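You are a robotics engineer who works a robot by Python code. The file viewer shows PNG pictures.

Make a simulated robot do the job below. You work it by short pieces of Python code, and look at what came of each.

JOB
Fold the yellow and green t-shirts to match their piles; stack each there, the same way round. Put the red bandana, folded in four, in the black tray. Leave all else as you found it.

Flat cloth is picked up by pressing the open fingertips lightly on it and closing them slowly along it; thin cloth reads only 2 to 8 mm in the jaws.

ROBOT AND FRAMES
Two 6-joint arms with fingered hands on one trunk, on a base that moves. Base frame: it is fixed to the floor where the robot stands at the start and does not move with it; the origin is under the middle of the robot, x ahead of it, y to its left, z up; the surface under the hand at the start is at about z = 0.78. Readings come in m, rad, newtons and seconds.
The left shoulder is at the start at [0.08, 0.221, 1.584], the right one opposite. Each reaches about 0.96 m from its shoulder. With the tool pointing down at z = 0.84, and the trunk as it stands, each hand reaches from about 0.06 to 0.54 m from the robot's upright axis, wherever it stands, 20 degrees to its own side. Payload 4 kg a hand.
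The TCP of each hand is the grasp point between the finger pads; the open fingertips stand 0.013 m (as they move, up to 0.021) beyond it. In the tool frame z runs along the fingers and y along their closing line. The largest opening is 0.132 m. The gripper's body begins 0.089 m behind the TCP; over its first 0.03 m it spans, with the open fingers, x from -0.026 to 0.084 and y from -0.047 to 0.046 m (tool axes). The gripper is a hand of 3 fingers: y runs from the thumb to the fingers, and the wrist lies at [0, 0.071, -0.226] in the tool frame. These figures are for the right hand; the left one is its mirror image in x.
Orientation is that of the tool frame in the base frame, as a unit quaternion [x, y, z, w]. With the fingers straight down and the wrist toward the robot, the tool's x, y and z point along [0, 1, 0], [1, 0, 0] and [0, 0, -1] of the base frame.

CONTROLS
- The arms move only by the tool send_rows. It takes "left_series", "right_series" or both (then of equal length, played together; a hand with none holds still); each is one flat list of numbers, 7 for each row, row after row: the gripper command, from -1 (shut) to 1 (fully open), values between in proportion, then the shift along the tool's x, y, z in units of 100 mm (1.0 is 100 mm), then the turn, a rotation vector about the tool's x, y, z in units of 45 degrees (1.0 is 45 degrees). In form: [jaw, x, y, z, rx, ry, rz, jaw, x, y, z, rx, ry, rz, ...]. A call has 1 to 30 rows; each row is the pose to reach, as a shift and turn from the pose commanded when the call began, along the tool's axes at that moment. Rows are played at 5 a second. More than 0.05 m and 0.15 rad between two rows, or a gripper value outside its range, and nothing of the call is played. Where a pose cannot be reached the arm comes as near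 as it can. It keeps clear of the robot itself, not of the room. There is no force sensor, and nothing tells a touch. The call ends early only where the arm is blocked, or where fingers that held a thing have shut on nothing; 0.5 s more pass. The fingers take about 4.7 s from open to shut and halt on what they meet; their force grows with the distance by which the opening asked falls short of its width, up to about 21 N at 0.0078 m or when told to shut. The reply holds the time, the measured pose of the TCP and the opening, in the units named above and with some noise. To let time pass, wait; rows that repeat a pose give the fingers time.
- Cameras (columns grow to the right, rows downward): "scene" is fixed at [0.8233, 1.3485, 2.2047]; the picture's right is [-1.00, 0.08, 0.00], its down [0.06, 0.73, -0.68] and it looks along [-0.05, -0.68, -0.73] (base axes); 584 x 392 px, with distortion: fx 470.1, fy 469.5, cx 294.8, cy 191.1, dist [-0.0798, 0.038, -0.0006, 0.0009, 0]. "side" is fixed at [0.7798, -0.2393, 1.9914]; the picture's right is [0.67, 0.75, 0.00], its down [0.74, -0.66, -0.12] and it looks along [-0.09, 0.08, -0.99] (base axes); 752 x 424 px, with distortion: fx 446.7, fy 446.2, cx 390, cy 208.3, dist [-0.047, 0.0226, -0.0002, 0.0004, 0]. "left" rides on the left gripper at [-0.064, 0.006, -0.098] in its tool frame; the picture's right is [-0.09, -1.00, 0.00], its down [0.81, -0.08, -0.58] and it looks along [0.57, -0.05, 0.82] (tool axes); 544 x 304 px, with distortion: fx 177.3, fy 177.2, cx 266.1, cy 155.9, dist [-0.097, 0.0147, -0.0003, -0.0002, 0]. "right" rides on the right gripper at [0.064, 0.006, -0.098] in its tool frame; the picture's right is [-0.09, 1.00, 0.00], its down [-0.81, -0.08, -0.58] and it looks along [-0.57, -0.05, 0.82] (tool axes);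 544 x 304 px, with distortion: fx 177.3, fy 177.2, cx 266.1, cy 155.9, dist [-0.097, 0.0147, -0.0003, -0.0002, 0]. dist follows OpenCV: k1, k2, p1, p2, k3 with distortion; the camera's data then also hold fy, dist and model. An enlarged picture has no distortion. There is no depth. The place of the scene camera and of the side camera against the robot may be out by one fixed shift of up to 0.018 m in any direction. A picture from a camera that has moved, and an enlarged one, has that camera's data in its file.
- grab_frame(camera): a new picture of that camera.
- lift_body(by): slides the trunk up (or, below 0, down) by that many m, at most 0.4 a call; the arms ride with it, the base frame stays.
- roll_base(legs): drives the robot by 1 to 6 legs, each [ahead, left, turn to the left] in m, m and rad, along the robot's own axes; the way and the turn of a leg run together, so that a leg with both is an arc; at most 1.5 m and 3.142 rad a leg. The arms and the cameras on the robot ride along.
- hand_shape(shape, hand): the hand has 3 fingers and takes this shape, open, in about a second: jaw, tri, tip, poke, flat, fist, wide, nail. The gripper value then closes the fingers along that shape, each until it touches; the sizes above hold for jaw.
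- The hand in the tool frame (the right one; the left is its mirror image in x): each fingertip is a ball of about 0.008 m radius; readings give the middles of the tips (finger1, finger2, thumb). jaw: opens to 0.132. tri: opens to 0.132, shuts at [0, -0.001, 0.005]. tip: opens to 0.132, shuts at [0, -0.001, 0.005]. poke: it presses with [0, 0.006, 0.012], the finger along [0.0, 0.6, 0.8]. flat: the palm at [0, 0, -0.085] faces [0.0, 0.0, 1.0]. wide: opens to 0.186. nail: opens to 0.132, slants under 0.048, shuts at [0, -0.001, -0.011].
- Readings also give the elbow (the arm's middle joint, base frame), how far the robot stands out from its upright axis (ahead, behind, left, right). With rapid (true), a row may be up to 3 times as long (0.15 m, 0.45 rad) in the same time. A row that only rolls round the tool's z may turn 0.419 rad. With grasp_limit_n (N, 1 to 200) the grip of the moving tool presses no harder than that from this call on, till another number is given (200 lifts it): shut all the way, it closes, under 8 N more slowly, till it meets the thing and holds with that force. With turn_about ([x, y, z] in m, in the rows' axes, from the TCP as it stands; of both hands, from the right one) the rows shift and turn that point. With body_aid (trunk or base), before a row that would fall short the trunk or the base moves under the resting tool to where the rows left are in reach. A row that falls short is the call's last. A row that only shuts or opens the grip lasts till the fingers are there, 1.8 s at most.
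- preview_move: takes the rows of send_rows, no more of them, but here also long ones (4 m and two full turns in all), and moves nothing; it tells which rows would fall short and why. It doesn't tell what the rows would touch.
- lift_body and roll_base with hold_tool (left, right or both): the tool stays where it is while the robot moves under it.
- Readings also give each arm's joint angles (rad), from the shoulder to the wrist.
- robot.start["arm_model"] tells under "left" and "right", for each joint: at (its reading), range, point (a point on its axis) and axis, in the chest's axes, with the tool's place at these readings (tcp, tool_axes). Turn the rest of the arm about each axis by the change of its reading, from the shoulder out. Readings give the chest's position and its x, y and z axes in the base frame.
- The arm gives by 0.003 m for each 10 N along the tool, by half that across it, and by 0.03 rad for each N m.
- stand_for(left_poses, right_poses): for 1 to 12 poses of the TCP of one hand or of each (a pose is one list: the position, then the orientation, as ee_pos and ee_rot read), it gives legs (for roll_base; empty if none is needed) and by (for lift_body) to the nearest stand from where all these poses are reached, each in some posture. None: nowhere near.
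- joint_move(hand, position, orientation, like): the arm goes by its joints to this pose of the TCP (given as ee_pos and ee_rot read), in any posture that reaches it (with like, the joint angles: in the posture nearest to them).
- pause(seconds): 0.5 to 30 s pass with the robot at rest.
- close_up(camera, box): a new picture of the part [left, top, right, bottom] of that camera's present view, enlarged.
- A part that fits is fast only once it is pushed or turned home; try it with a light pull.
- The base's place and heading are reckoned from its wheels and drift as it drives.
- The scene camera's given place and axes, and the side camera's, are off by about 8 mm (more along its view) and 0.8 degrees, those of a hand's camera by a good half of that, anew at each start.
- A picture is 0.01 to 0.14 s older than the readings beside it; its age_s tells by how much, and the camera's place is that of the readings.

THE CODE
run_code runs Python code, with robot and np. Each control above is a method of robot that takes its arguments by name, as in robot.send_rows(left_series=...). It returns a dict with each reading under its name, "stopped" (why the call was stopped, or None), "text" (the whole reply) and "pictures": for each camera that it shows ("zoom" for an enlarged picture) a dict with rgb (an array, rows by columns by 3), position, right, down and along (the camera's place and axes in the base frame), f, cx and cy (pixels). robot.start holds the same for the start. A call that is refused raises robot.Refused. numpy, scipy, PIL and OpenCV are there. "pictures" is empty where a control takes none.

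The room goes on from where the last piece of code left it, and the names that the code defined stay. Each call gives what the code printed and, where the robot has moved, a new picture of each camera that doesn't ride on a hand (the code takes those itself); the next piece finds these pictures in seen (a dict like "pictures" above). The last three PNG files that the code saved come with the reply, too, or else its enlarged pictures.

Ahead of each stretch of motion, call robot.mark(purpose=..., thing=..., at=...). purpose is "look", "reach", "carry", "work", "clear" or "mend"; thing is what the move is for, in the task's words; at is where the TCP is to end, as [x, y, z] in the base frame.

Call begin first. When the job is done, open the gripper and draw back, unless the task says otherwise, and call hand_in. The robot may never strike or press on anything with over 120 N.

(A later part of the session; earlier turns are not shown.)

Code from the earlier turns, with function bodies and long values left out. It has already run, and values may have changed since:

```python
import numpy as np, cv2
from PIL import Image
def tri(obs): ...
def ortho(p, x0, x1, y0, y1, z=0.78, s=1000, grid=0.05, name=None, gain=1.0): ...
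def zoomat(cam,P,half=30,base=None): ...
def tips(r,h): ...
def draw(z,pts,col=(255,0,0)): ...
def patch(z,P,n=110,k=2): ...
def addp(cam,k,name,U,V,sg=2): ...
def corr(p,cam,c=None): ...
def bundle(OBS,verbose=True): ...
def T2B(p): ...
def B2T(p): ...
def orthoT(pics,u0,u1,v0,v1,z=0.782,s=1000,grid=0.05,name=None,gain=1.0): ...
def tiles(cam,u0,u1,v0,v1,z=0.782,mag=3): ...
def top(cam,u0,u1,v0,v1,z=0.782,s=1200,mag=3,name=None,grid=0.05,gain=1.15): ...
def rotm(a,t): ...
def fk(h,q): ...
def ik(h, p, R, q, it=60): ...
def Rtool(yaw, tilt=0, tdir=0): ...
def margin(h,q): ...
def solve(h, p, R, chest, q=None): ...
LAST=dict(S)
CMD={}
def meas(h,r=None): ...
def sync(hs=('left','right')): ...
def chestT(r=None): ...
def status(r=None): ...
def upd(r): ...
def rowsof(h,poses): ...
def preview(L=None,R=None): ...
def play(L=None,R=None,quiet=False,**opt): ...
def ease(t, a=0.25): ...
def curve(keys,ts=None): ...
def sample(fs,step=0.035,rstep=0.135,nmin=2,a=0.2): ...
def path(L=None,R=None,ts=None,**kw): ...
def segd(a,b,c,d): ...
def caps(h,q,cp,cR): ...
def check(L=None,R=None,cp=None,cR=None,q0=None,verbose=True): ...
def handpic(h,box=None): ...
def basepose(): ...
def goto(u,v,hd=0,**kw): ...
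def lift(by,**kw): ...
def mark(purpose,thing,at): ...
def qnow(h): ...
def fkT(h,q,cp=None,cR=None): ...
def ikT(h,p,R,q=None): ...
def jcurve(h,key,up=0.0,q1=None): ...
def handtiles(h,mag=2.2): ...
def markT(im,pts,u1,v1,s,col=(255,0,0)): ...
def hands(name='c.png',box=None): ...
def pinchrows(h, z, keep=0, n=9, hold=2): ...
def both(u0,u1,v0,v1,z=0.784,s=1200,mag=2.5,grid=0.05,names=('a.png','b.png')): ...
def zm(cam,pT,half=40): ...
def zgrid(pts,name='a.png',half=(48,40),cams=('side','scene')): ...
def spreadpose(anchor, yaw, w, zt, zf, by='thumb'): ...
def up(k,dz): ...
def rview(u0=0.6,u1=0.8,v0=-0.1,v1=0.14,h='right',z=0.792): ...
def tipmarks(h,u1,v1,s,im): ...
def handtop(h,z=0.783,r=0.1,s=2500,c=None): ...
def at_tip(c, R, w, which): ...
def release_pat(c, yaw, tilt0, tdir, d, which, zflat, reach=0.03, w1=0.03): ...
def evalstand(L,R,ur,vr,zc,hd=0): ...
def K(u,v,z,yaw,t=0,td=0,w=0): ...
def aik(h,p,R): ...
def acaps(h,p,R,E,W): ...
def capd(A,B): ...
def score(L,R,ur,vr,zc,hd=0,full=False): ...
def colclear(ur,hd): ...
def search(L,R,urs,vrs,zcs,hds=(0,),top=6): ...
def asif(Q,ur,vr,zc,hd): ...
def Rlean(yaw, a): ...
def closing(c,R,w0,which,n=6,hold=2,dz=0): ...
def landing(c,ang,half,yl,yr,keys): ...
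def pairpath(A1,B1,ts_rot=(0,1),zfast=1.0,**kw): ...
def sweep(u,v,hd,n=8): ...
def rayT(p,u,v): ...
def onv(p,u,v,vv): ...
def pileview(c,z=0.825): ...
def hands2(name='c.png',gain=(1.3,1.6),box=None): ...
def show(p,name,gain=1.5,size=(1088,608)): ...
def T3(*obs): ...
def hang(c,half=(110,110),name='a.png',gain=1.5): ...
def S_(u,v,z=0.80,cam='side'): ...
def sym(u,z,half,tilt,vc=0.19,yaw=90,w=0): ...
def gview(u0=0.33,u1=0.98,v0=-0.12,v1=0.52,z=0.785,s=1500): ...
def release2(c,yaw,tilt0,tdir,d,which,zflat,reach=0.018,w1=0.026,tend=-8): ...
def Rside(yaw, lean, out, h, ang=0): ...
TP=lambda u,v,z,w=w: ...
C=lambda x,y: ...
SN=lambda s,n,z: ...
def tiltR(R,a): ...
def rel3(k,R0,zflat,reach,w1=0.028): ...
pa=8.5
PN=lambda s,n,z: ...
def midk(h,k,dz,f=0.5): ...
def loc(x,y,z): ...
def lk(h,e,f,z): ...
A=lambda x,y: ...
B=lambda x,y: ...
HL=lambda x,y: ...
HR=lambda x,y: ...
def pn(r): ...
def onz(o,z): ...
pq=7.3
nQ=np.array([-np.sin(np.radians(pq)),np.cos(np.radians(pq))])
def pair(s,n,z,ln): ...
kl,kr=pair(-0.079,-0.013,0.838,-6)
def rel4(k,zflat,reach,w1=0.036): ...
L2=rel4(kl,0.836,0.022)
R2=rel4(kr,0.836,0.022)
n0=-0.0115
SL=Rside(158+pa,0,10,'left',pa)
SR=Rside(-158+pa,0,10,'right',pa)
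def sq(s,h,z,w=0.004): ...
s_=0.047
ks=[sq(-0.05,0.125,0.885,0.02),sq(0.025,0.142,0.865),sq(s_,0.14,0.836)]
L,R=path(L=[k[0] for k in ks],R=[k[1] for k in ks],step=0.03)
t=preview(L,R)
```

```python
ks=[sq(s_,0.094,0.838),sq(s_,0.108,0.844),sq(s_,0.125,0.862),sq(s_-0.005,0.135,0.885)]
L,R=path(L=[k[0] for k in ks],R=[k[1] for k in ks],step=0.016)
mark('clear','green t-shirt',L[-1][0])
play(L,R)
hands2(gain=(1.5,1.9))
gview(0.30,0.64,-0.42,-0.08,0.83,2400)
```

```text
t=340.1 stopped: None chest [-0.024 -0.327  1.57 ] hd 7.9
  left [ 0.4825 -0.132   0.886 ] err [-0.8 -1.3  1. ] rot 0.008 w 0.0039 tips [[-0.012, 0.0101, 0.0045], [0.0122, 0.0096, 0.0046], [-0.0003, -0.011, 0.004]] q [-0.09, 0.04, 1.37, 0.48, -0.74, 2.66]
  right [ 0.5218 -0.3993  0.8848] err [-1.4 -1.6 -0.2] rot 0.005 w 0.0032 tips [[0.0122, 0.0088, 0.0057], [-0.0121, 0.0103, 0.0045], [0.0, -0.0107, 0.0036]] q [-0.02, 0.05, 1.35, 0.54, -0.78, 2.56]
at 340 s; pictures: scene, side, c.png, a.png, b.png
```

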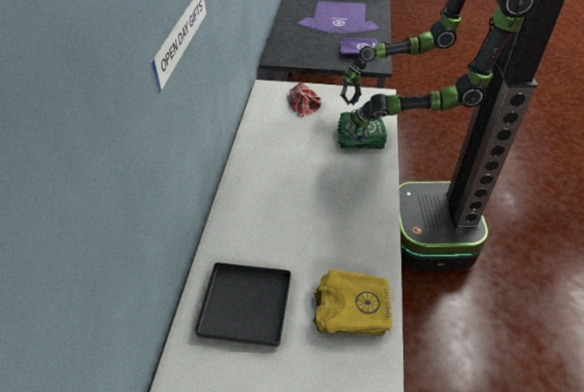

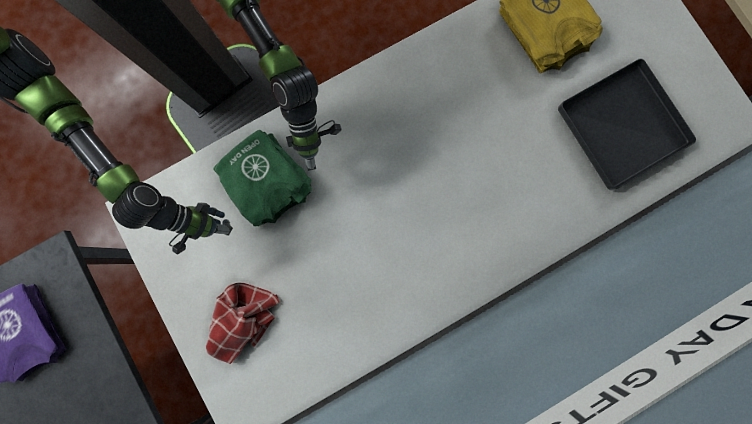

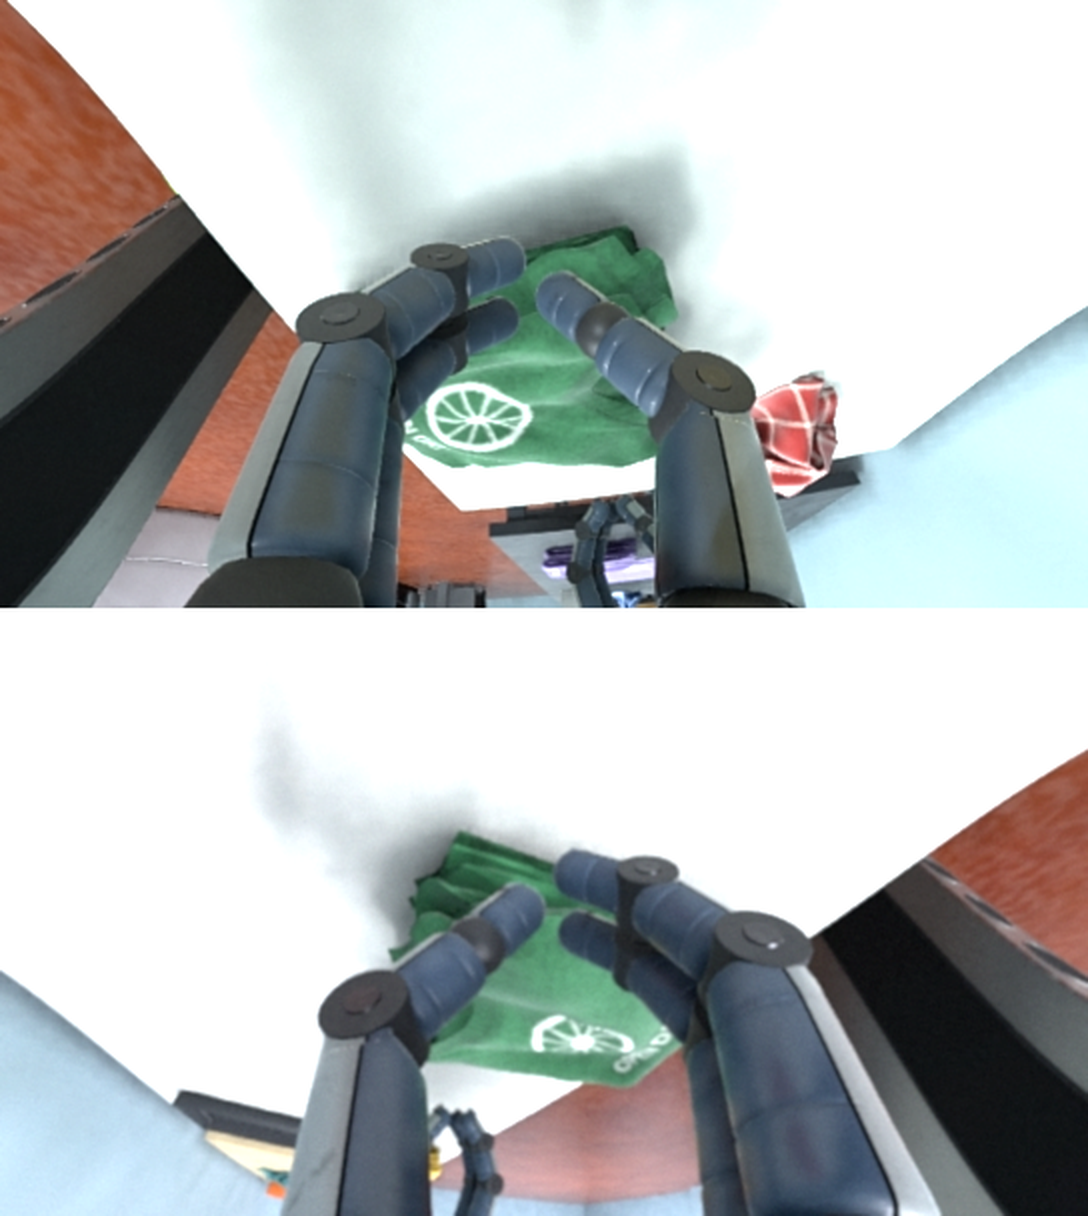

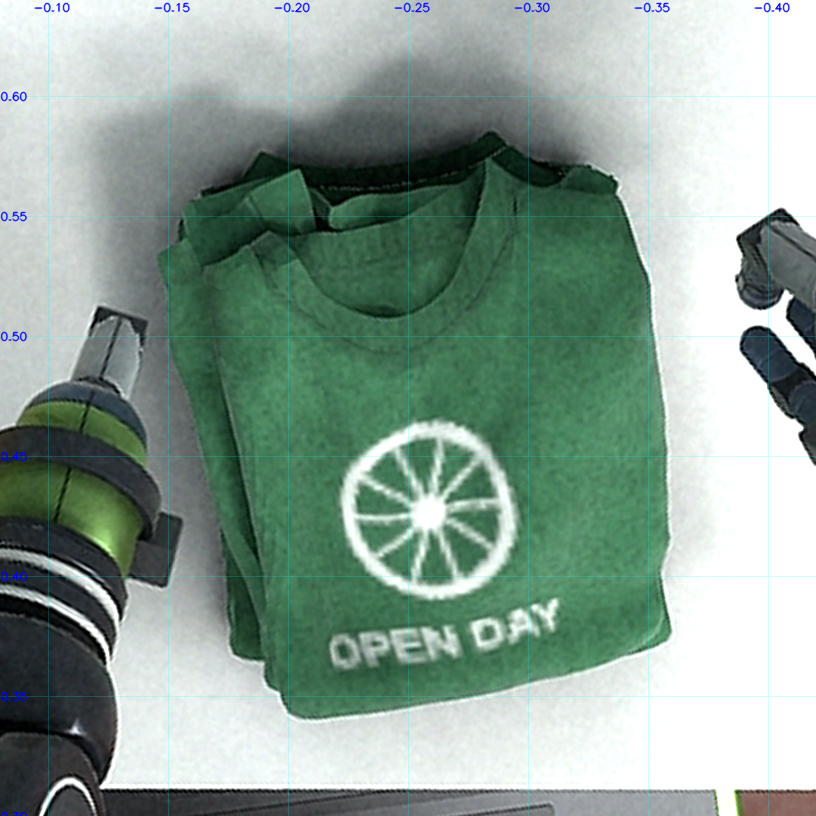

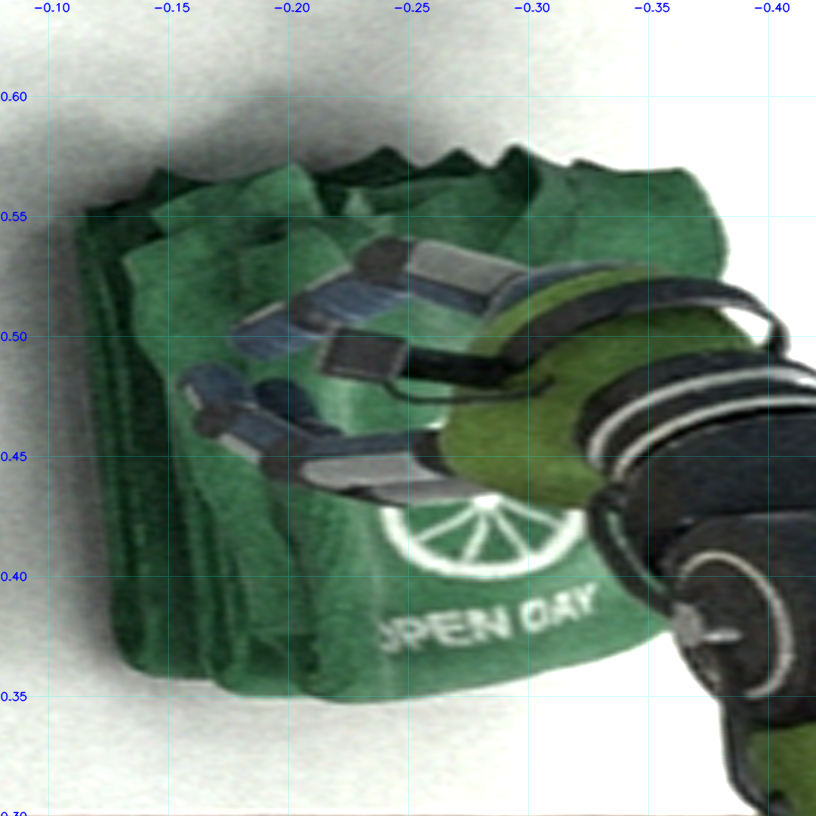

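```python
top('side',0.62,0.92,-0.66,-0.34,z=0.80,s=3000,mag=6,name='a.png',grid=0.02,gain=1.5)
zs=zm('scene',[0.77,-0.5,0.80],half=26);show(zs,'b.png',gain=1.5,size=(1168,784))
zl=handpic('left',[340,165,460,265]);show(zl,'c.png',gain=1.0,size=(1088,614))
```

```text
at 340 s; pictures: a.png, b.png, c.png
```

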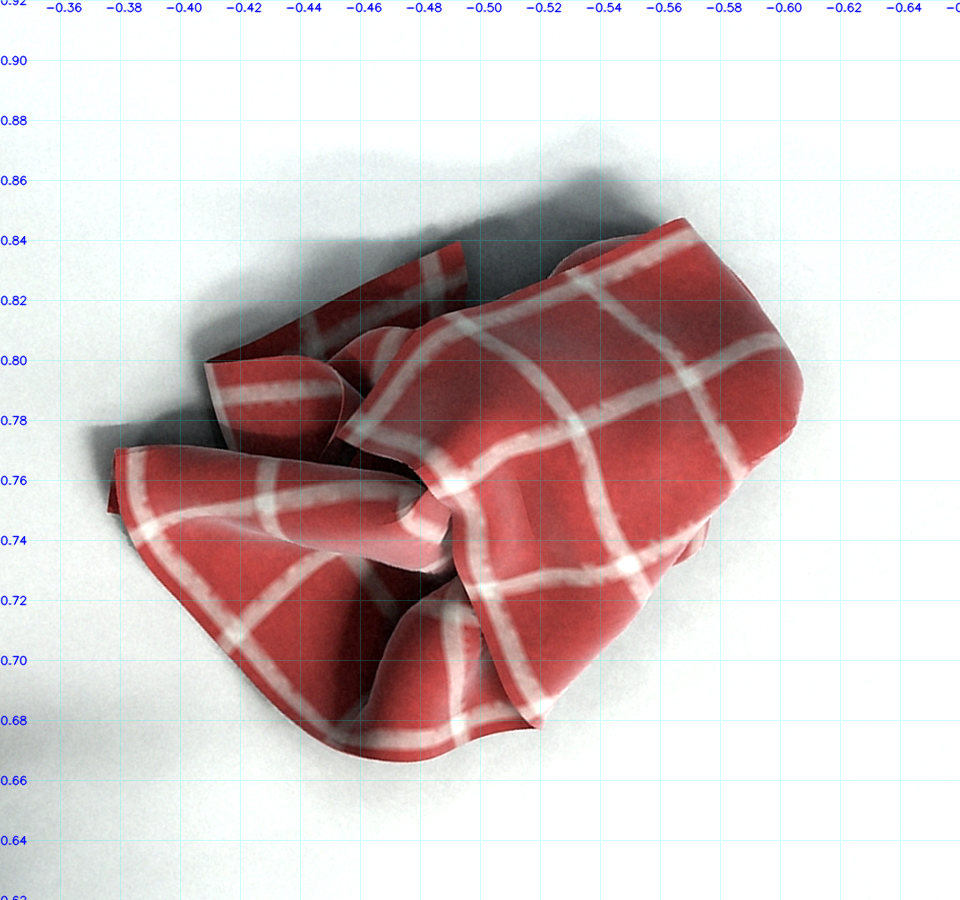

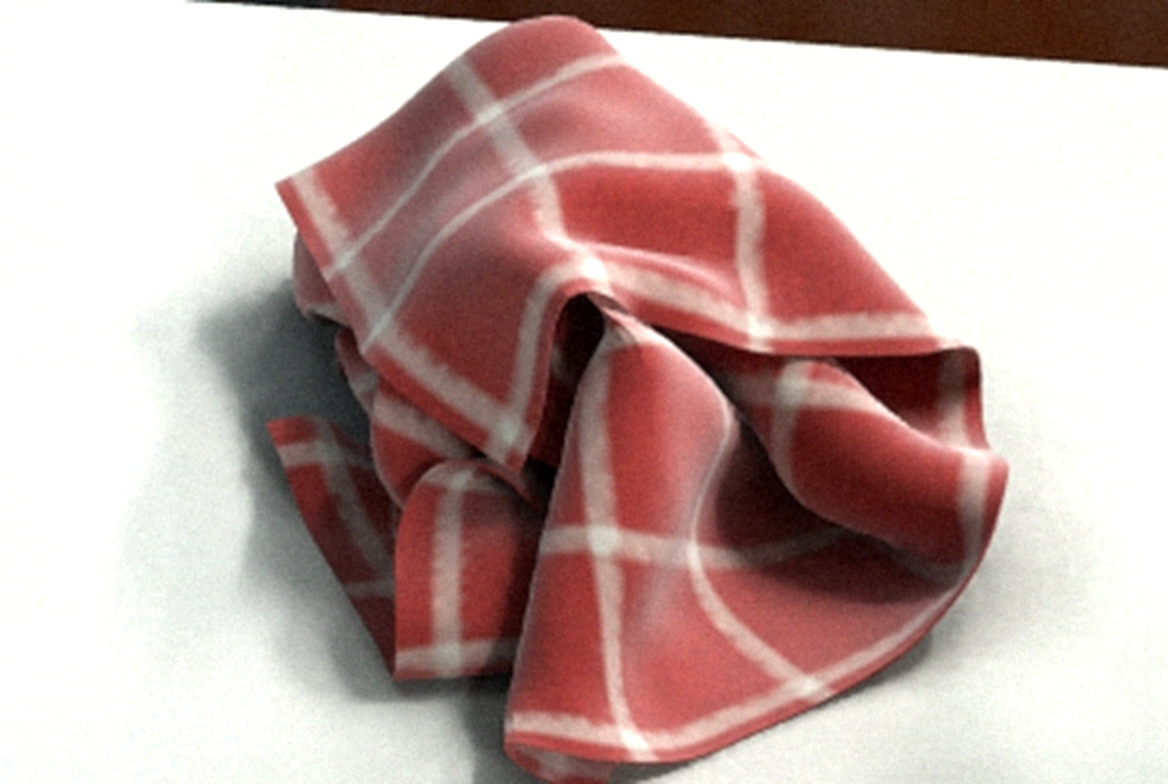

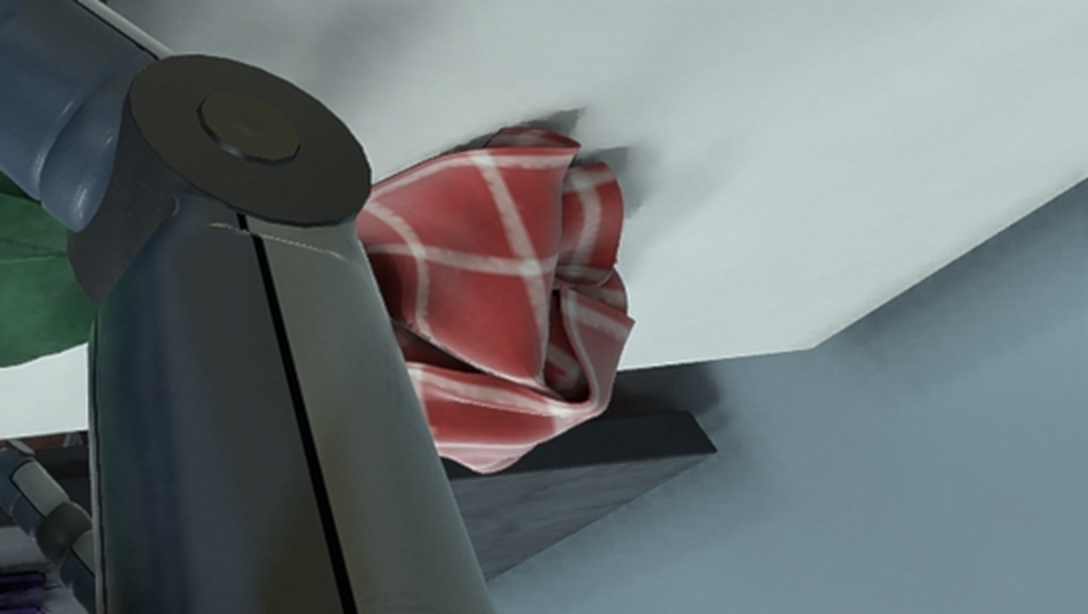

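```python
zs2=zm('scene',[0.755,-0.39,0.785],half=14);show(zs2,'a.png',gain=1.6,size=(1168,784))
zd=zm('side',[0.77,-0.41,0.79],half=36);show(zd,'b.png',gain=1.7)
zl2=handpic('left',[385,175,425,205]);show(zl2,'c.png',gain=1.3,size=(1088,614))
A=lambda x,y:(zs,x*zs['rgb'].shape[1]/1168,y*zs['rgb'].shape[0]/784)
S=lambda x,y:S_(0.92-y/3000,-0.34-x/3000,0.80)
F={'A':(S(335,436),A(520,470)),'A x':(S(357,432),A(508,440)),'e1':(S(455,487),A(590,268)),'e2':(S(483,592),A(757,330)),'e3 fold':(S(540,728),A(975,348)),
'e4':(S(458,725),A(975,462)),'e6':(S(237,635),A(812,686)),'e7':(S(147,533),A(638,745)),'efold':(S(117,450),A(506,738)),
'f1':(S(465,323),A(380,335)),'f2':(S(582,278),A(335,272)),'ffold':(S(683,218),A(277,185)),'g11':(S(575,428),A(538,172)),'g21':(S(688,378),A(488,113)),'g12':(S(630,566),A(738,160)),
'B':(S(460,241),A(268,423)),'Bfold':(S(205,362),A(395,678)),'h':(S(268,502),A(603,540))}
X={}
for k,o in F.items(): X[k],e=T3(*o);print(k,X[k],e)
for a_,b_ in[('A x','e1'),('e1','e2'),('A x','f1'),('f1','f2'),('e6','e7'),('g11','g21'),('f2','g21'),('e2','g12'),('e7','h')]: print(a_,b_,np.linalg.norm(X[a_]-X[b_]).round(4))
```

```text
A [ 0.7765 -0.4464  0.8162] [0.0014, 0.0014]
A x [ 0.7789 -0.4521  0.8201] [0.0024, 0.0024]
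e1 [ 0.7627 -0.4724  0.8537] [0.0028, 0.0028]
e2 [ 0.727  -0.4906  0.8277] [0.0024, 0.0024]
e3 fold [ 0.6799 -0.5163  0.8092] [0.0017, 0.0017]
e4 [ 0.6782 -0.4951  0.7926] [0.0008, 0.0008]
e6 [ 0.7076 -0.4249  0.779 ] [0.0011, 0.0011]
e7 [ 0.7429 -0.3932  0.7829] [0.0016, 0.0016]
efold [ 0.7712 -0.381   0.7913] [0.0015, 0.0015]
f1 [ 0.8137 -0.4876  0.8205] [0.0015, 0.0015]
f2 [ 0.8294 -0.5311  0.8064] [0.0023, 0.0023]
ffold [ 0.8486 -0.5651  0.8056] [0.0016, 0.0016]
g11 [ 0.7804 -0.512   0.8508] [0.0018, 0.0018]
g21 [ 0.7966 -0.5533  0.8377] [0.0023, 0.0023]
g12 [ 0.7364 -0.5318  0.8446] [0.0022, 0.0022]
B [ 0.8414 -0.4977  0.7868] [0.0015, 0.0015]
Bfold [ 0.8006 -0.4135  0.7808] [0.0015, 0.0015]
h [ 0.7549 -0.4247  0.8147] [0.0016, 0.0016]
A x e1 0.0425
e1 e2 0.0478
A x f1 0.0497
f1 f2 0.0483
e6 e7 0.0476
g11 g21 0.0463
f2 g21 0.0505
e2 g12 0.0455
e7 h 0.0463
at 340 s; pictures: a.png, b.png, c.png
```

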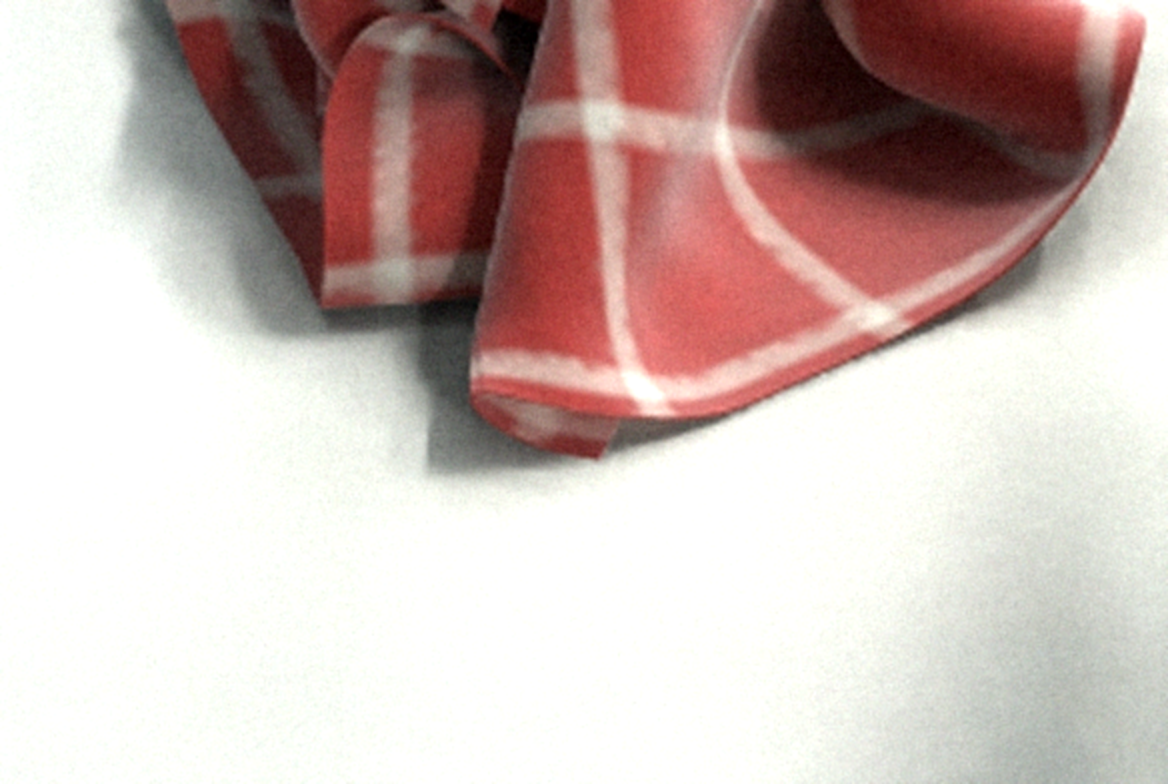

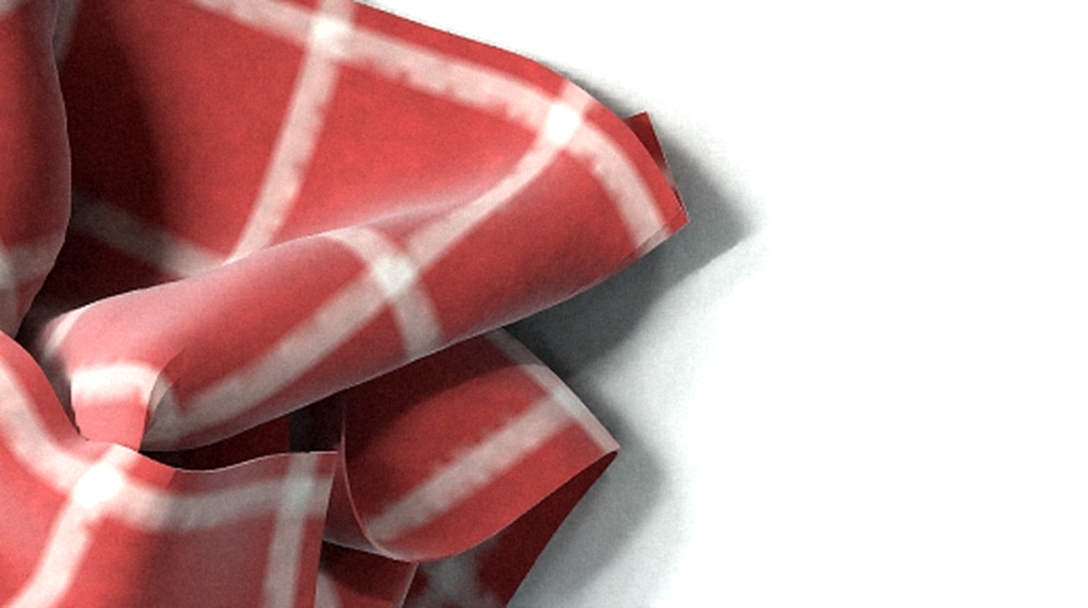

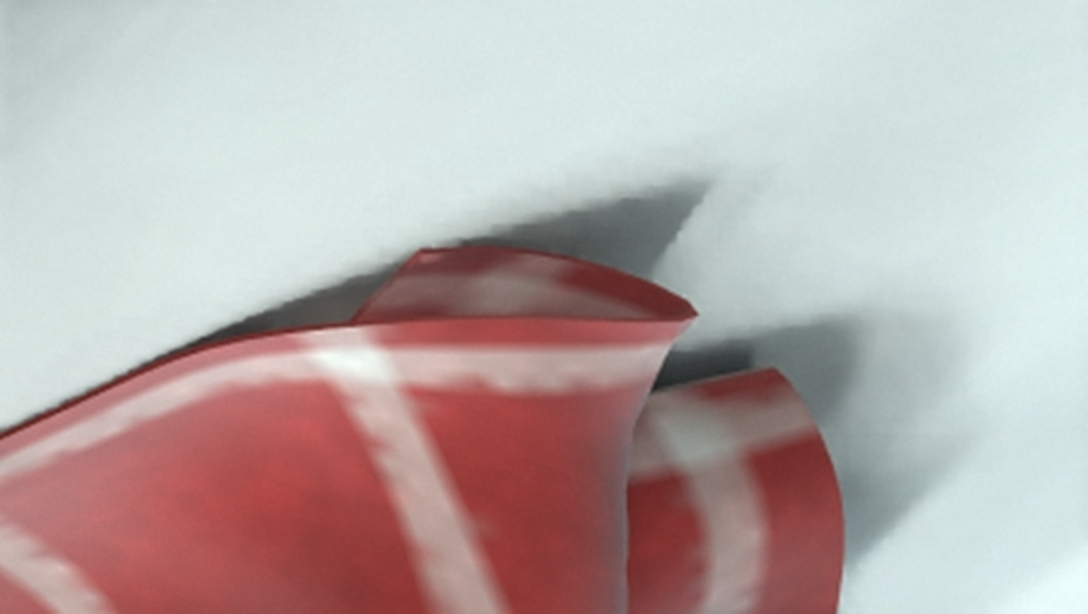

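```python
print({k:v for k,v in LAST.items() if 'stand' in k or 'out' in k or 'ahead' in k})
for yaw,tilt,td in[(0,0,0),(0,15,0),(0,25,0),(10,20,-45),(0,25,-60),(-20,15,-40),(15,25,-20)]:
    print(yaw,tilt,td)
    search(None,[K(0.775,-0.465,0.832,yaw,tilt,td),K(0.775,-0.44,0.87,yaw,tilt,td)],np.arange(0.10,0.25,0.03),[-0.36,-0.30,-0.24],[1.42,1.47,1.52,1.57],[0,-10],top=2)
```

```text
{'stands out': [0.59, 0.29, 0.3, 0.29], "left joints allow a turn about the tool's z of": [5.934, -0.175], "right joints allow a turn about the tool's z of": [0.175, -5.76]}
0 0 0
[0.006, 0.006, 9.0, 0.22, -0.24, 1.52, 0.0]
[0.003, 0.003, 9.0, 0.22, -0.3, 1.52, 0.0]
0 15 0
[0.2, 0.2, 9.0, 0.19, -0.36, 1.52, 0.0]
[0.197, 0.197, 9.0, 0.22, -0.24, 1.57, 0.0]
0 25 0
[0.324, 0.324, 9.0, 0.22, -0.24, 1.57, 0.0]
[0.315, 0.315, 9.0, 0.22, -0.3, 1.57, 0.0]
10 20 -45
[0.148, 0.148, 9.0, 0.22, -0.24, 1.52, -10.0]
[0.147, 0.147, 9.0, 0.19, -0.3, 1.52, 0.0]
0 25 -60
[0.113, 0.113, 9.0, 0.19, -0.24, 1.52, 0.0]
[0.097, 0.097, 9.0, 0.22, -0.36, 1.52, 0.0]
-20 15 -40
[0.195, 0.195, 9.0, 0.19, -0.3, 1.52, 0.0]
[0.182, 0.182, 9.0, 0.22, -0.36, 1.52, 0.0]
15 25 -20
[0.287, 0.287, 9.0, 0.22, -0.24, 1.57, 0.0]
[0.257, 0.257, 9.0, 0.22, -0.3, 1.57, 0.0]
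at 340 s; pictures: none, as the robot has not moved
```

```python
CMD['left'][2]=0.004;CMD['right'][2]=0.004
st=(0.195,-0.25,1.57,0)
hr=K(0.762,-0.425,0.895,0,22,0,0.04);hl=K(0.66,-0.17,0.92,120,8,-30,0.034)
for x in score([hl],[hr],*st,True): print(x)
al=asif([hl],*st)[0];ar=asif([hr],*st)[0];print(al[0],ar[0])
fs=[curve([tuple(CMD['left']),midk('left',al,0.012),al]),jcurve('right',ar,up=0.02)]
L,R=sample(fs,step=0.04,rstep=0.14)
check(L,R);t=preview(L,R);print(t[:60])
print(np.array([r[0] for r in R[::3]]).round(3))
```

```text
[(0.31, [-0.2, -0.12, 1.62, 0.67, -0.97, 2.04]), (0.28, [-0.09, 0.29, 1.13, 0.03, -1.73, 0.09]), 0.15]
[ 0.42210641 -0.18507224  0.92      ] [ 0.55831995 -0.42355677  0.895     ]
n 27 {'left': 'err 0.0001 marg 0.34@(0, 5) dq 0.03', 'right': 'err 0.0001 marg 0.28@(26, 4) dq 0.12'} arms 0.147 zmin 0.963 umax 0.613
every row is in reach
left fingertips at the last pose, as n
[[ 0.523 -0.399  0.885]
 [ 0.523 -0.413  0.884]
 [ 0.53  -0.44   0.888]
 [ 0.544 -0.46   0.896]
 [ 0.56  -0.468  0.905]
 [ 0.572 -0.464  0.908]
 [ 0.577 -0.452  0.906]
 [ 0.571 -0.436  0.9  ]
 [ 0.561 -0.426  0.896]]
at 340 s; pictures: scene, side
```

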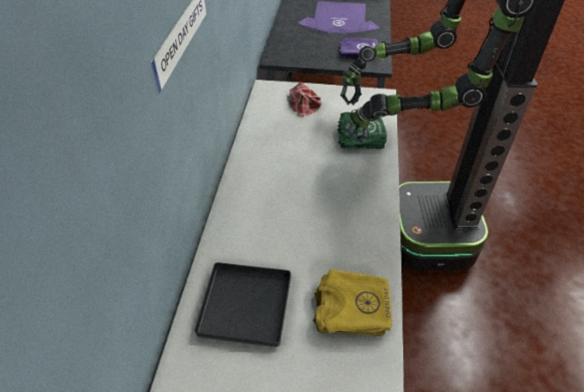

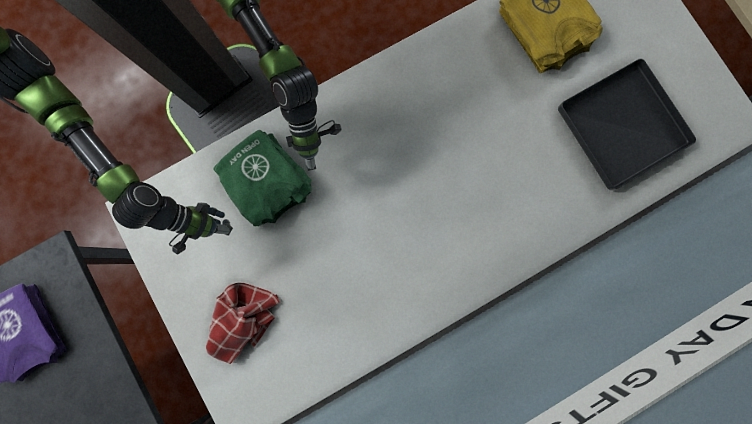

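```python
L,R=path(L=[midk('left',al,0.008),al],R=[midk('right',ar,0.008),ar],ts=[0,1,2],step=0.04,rstep=0.147,a=0.12)
check(L,R);t=preview(L,R);assert 'every row' in t
mark('reach','red bandana, top corner',[0.775,-0.462,0.832])
play(L,R)
goto(st[0],st[1],st[3]);CMD['left'][2]=0.034;CMD['right'][2]=0.04
hb=handpic('right',[130,40,410,240]);show(hb,'a.png',gain=1.4,size=(1088,614))
ha=handpic('left');show(ha,'b.png',gain=1.2,size=(1088,614))
Image.fromarray(np.clip(handtop('right',z=0.82,r=0.1,s=4000,c=[0.77,-0.47,0.8])*1.2,0,255).astype(np.uint8)).save('c.png')
```

```text
n 22 {'left': 'err 0.0001 marg 0.34@(0, 5) dq 0.03', 'right': 'err 0.0002 marg 0.27@(18, 4) dq 0.15'} arms 0.147 zmin 0.964 umax 0.618
t=345.0 stopped: None chest [-0.024 -0.327  1.57 ] hd 7.9
  left [ 0.4217 -0.1867  0.9207] err [-0.4 -1.6  0.7] rot 0.005 w 0.0315 tips [[-0.0119, 0.0249, 0.0052], [0.012, 0.0258, 0.0049], [0.0003, -0.0261, 0.0047]] q [-0.21, -0.14, 1.65, 0.66, -0.97, 2.05]
  right [ 0.5575 -0.4247  0.895 ] err [-0.8 -1.1  0. ] rot 0.002 w 0.0376 tips [[0.0126, 0.0277, 0.0051], [-0.0117, 0.0281, 0.0052], [0.0002, -0.0274, 0.005]] q [-0.1, 0.26, 1.17, 0.03, -1.74, 0.09]
base [ 0.1918 -0.2481  0.0104]
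t=347.7 stopped: None chest [ 0.195 -0.249  1.57 ] hd 0.6
  left [ 0.6551 -0.1674  0.9209] err [0. 0. 0.] rot 0.000 w 0.0315 tips [[-0.0119, 0.0249, 0.0052], [0.012, 0.0258, 0.0049], [0.0003, -0.0261, 0.0047]] q [-0.21, -0.14, 1.65, 0.66, -0.97, 2.05]
  right [ 0.759  -0.4214  0.8958] err [0. 0. 0.] rot 0.000 w 0.0376 tips [[0.0126, 0.0277, 0.0051], [-0.0117, 0.0281, 0.0052], [0.0002, -0.0274, 0.005]] q [-0.09, 0.26, 1.18, 0.03, -1.74, 0.1]
at 348 s; pictures: scene, side, a.png, b.png, c.png
```

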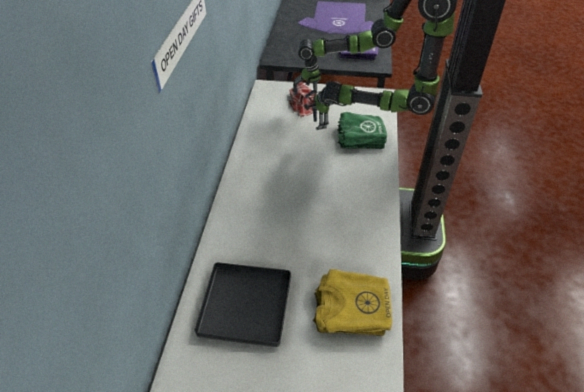

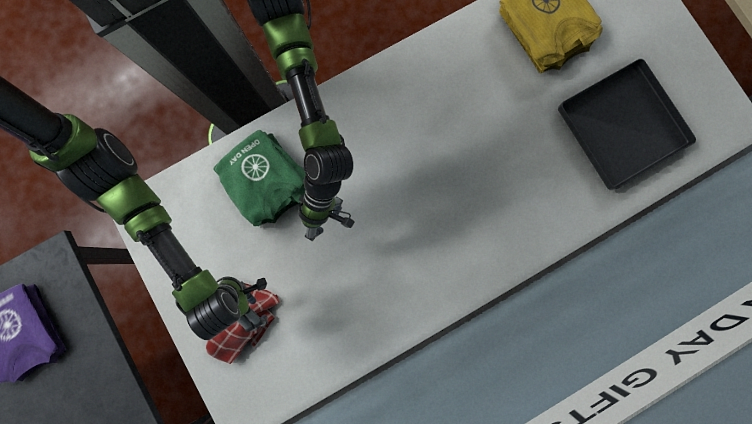

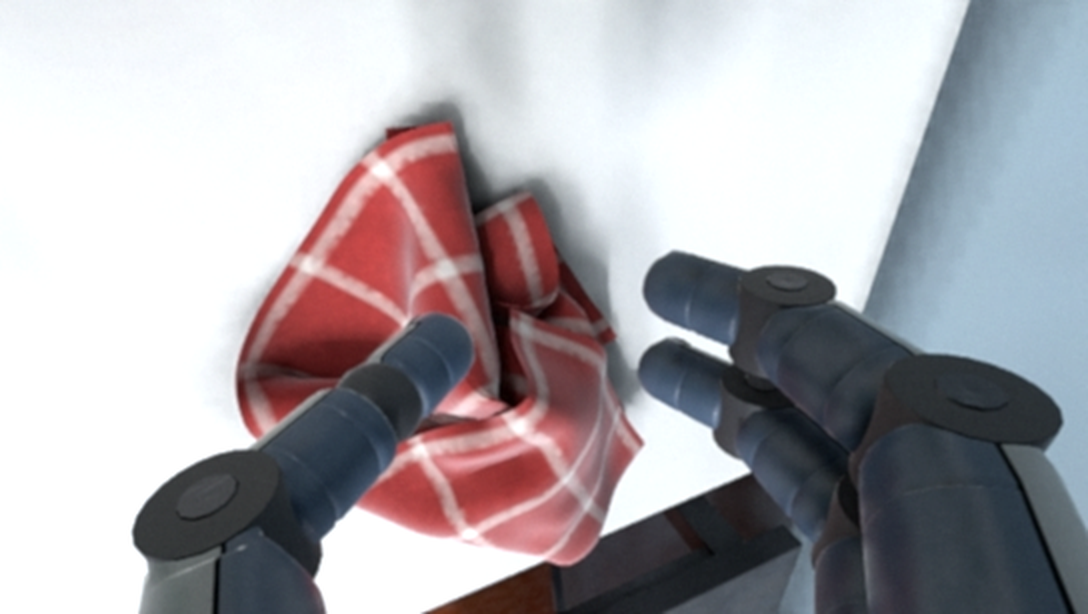

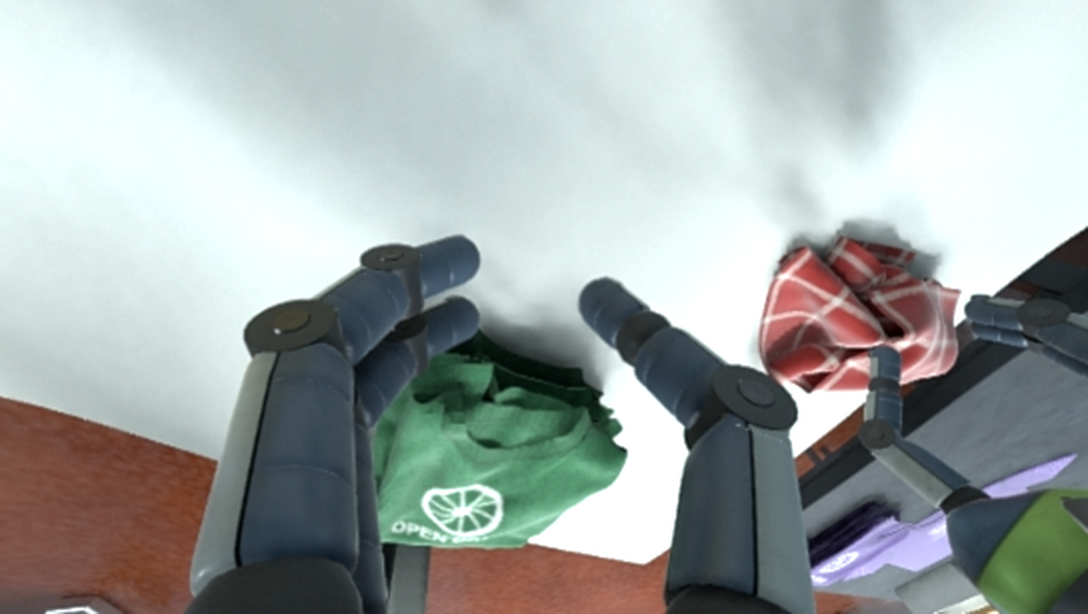

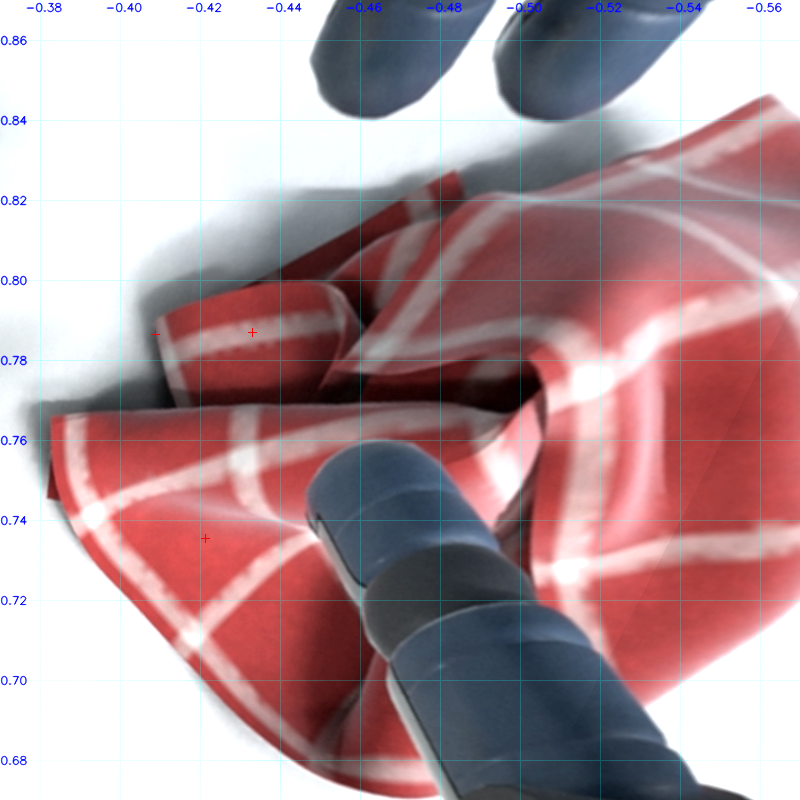

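```python
RA=Rtool(5,17,0);wA=0.034
TA=lambda u,v,z,w=wA: at_tip([u,v,z],RA,w,'thumb')
ks=[TA(0.765,-0.432,0.858),TA(0.770,-0.443,0.835),TA(0.7675,-0.455,0.828),TA(0.767,-0.469,0.827)]
for x in score(None,ks,*chestT()[0],0.6,True): print(x)
k=ks[-1];print([(k[0]+k[1]@[x,wA/2+0.008,0.005]).round(4) for x in(-0.012,0.012)])
_,R=path(R=ks,step=0.012)
check(None,R);t=preview(None,R);print(t[:50]);assert 'every row' in t
play(None,R)
hb=handpic('right',[180,70,360,200]);show(hb,'a.png',gain=1.5,size=(1088,614))
ha=handpic('left',[365,95,505,205]);show(ha,'b.png',gain=1.3,size=(1088,614))
show(zm('scene',[0.77,-0.47,0.82],half=20),'c.png',gain=1.6,size=(1168,784))
```

```text
[(0.22, [-0.07, 0.49, 0.73, -0.02, -1.63, 0.01])]
[(0.09, [-0.05, 0.6, 0.46, -0.03, -1.46, -0.01])]
[(0.06, [-0.03, 0.62, 0.4, -0.04, -1.42, -0.03])]
[(0.06, [-0.0, 0.62, 0.4, -0.05, -1.41, -0.05])]
[array([ 0.8165, -0.4766,  0.8407]), array([ 0.8145, -0.4526,  0.8401])]
n 13 {'left': 'err 0.0000 marg 9.00@None dq 0.00', 'right': 'err 0.0002 marg 0.27@(0, 4) dq 0.13'} arms 0.150 zmin 0.912 umax 0.850
every row is in reach
right fingertips at the last
t=351.5 stopped: None chest [ 0.197 -0.249  1.57 ] hd 0.6
  left [ 0.6562 -0.1675  0.9203] err [ 1.1 -0.2 -0.6] rot 0.000 w 0.0315 tips [[-0.0119, 0.0249, 0.0052], [0.012, 0.0258, 0.0049], [0.0003, -0.0261, 0.0047]] q [-0.21, -0.14, 1.65, 0.66, -0.97, 2.05]
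  right [ 0.7902 -0.4674  0.8372] err [ 0.  -0.6 -0.7] rot 0.004 w 0.0335 tips [[0.012, 0.0249, 0.0046], [-0.0124, 0.0252, 0.0053], [0.0, -0.026, 0.0046]] q [-0.01, 0.58, 0.48, -0.05, -1.46, -0.05]
at 352 s; pictures: scene, side, a.png, b.png, c.png
```

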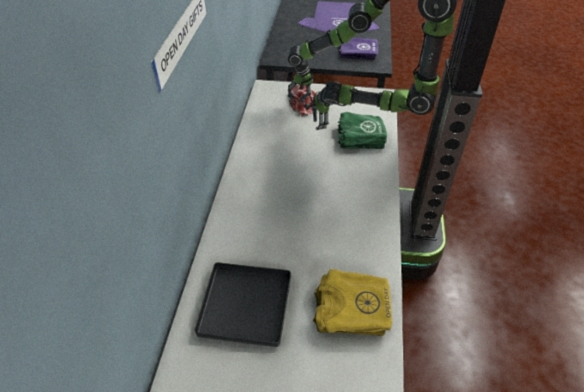

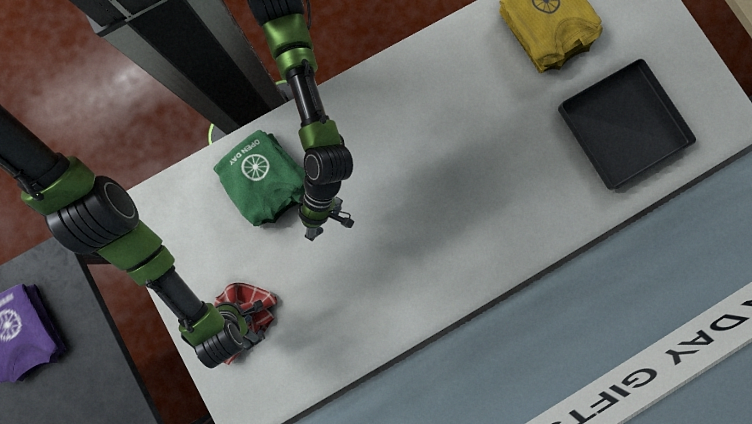

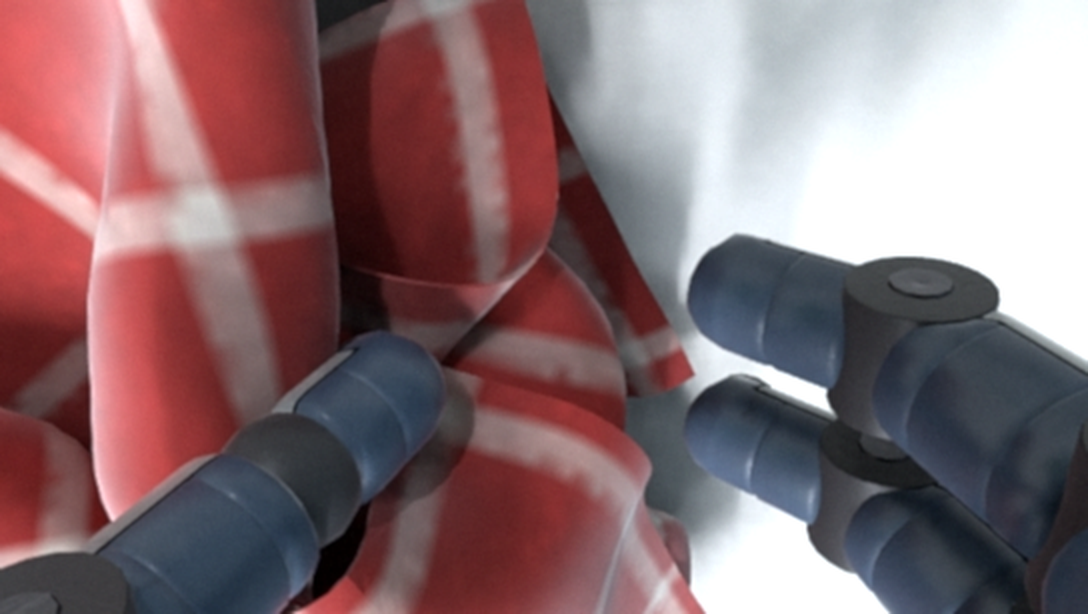

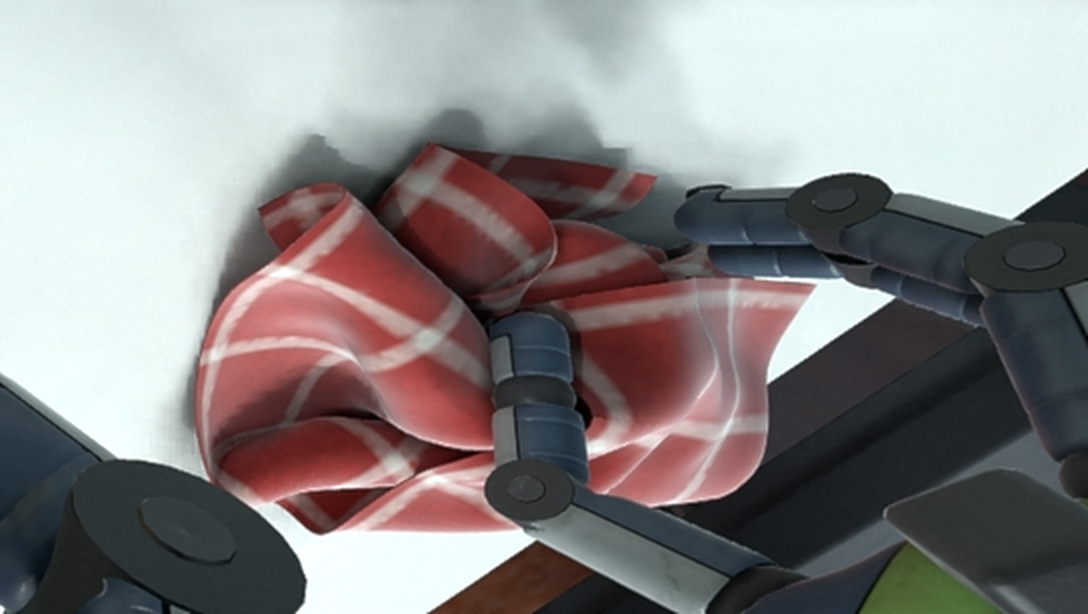

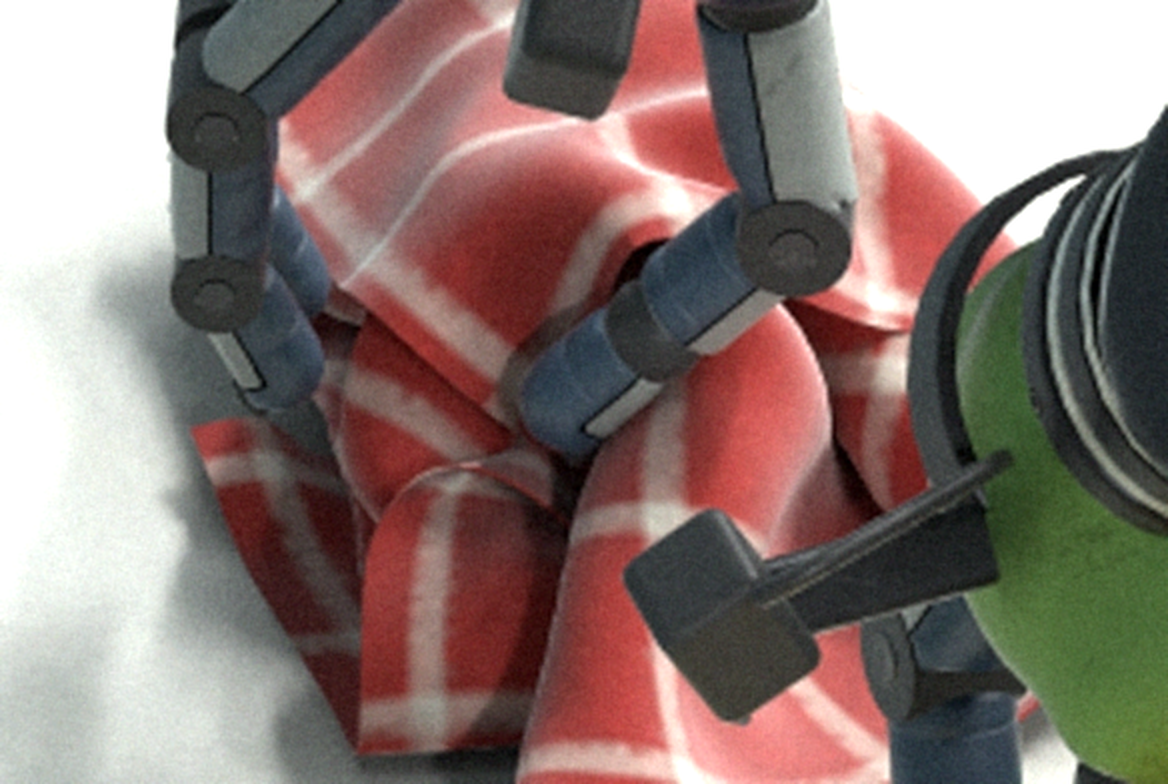

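```python
Rr=lambda x,y:(hb,x*hb['rgb'].shape[1]/1088,y*hb['rgb'].shape[0]/614)
Ll=lambda x,y:(ha,x*ha['rgb'].shape[1]/1088,y*ha['rgb'].shape[0]/614)
print('thumb',T3(Rr(388,388),Ll(533,350)))
print('A cross',T3(Rr(445,418),Ll(563,322)))
print('f1',T3(Rr(630,500),Ll(700,300)))
print('B',T3(Rr(692,376),Ll(657,177)))
print('Bfold/loop cross',T3(Rr(445,3),Ll(425,180)))
print('h',T3(Rr(205,218),Ll(432,340)))
print('low loop stripe end',T3(Rr(620,375),Ll(640,255)))
hb2=handpic('right',[215,110,325,220]);show(hb2,'a.png',gain=1.7,size=(1088,614))
ha2=handpic('left',[410,135,470,185]);show(ha2,'b.png',gain=1.6,size=(1088,614))
show(zm('side',[0.77,-0.46,0.82],half=36),'c.png',gain=1.8)
```

```text
thumb (array([ 0.7681, -0.4699,  0.8299]), [0.0031, 0.0031])
A cross (array([ 0.78  , -0.4821,  0.8222]), [0.0007, 0.0007])
f1 (array([ 0.8076, -0.4967,  0.8348]), [0.0024, 0.0024])
B (array([ 0.8416, -0.5035,  0.7917]), [0.0027, 0.0027])
Bfold/loop cross (array([ 0.789 , -0.4235,  0.7923]), [0.0018, 0.0018])
h (array([ 0.7498, -0.4429,  0.8235]), [0.0012, 0.0012])
low loop stripe end (array([ 0.8085, -0.4779,  0.8234]), [0.0029, 0.0029])
at 352 s; pictures: a.png, b.png, c.png
```

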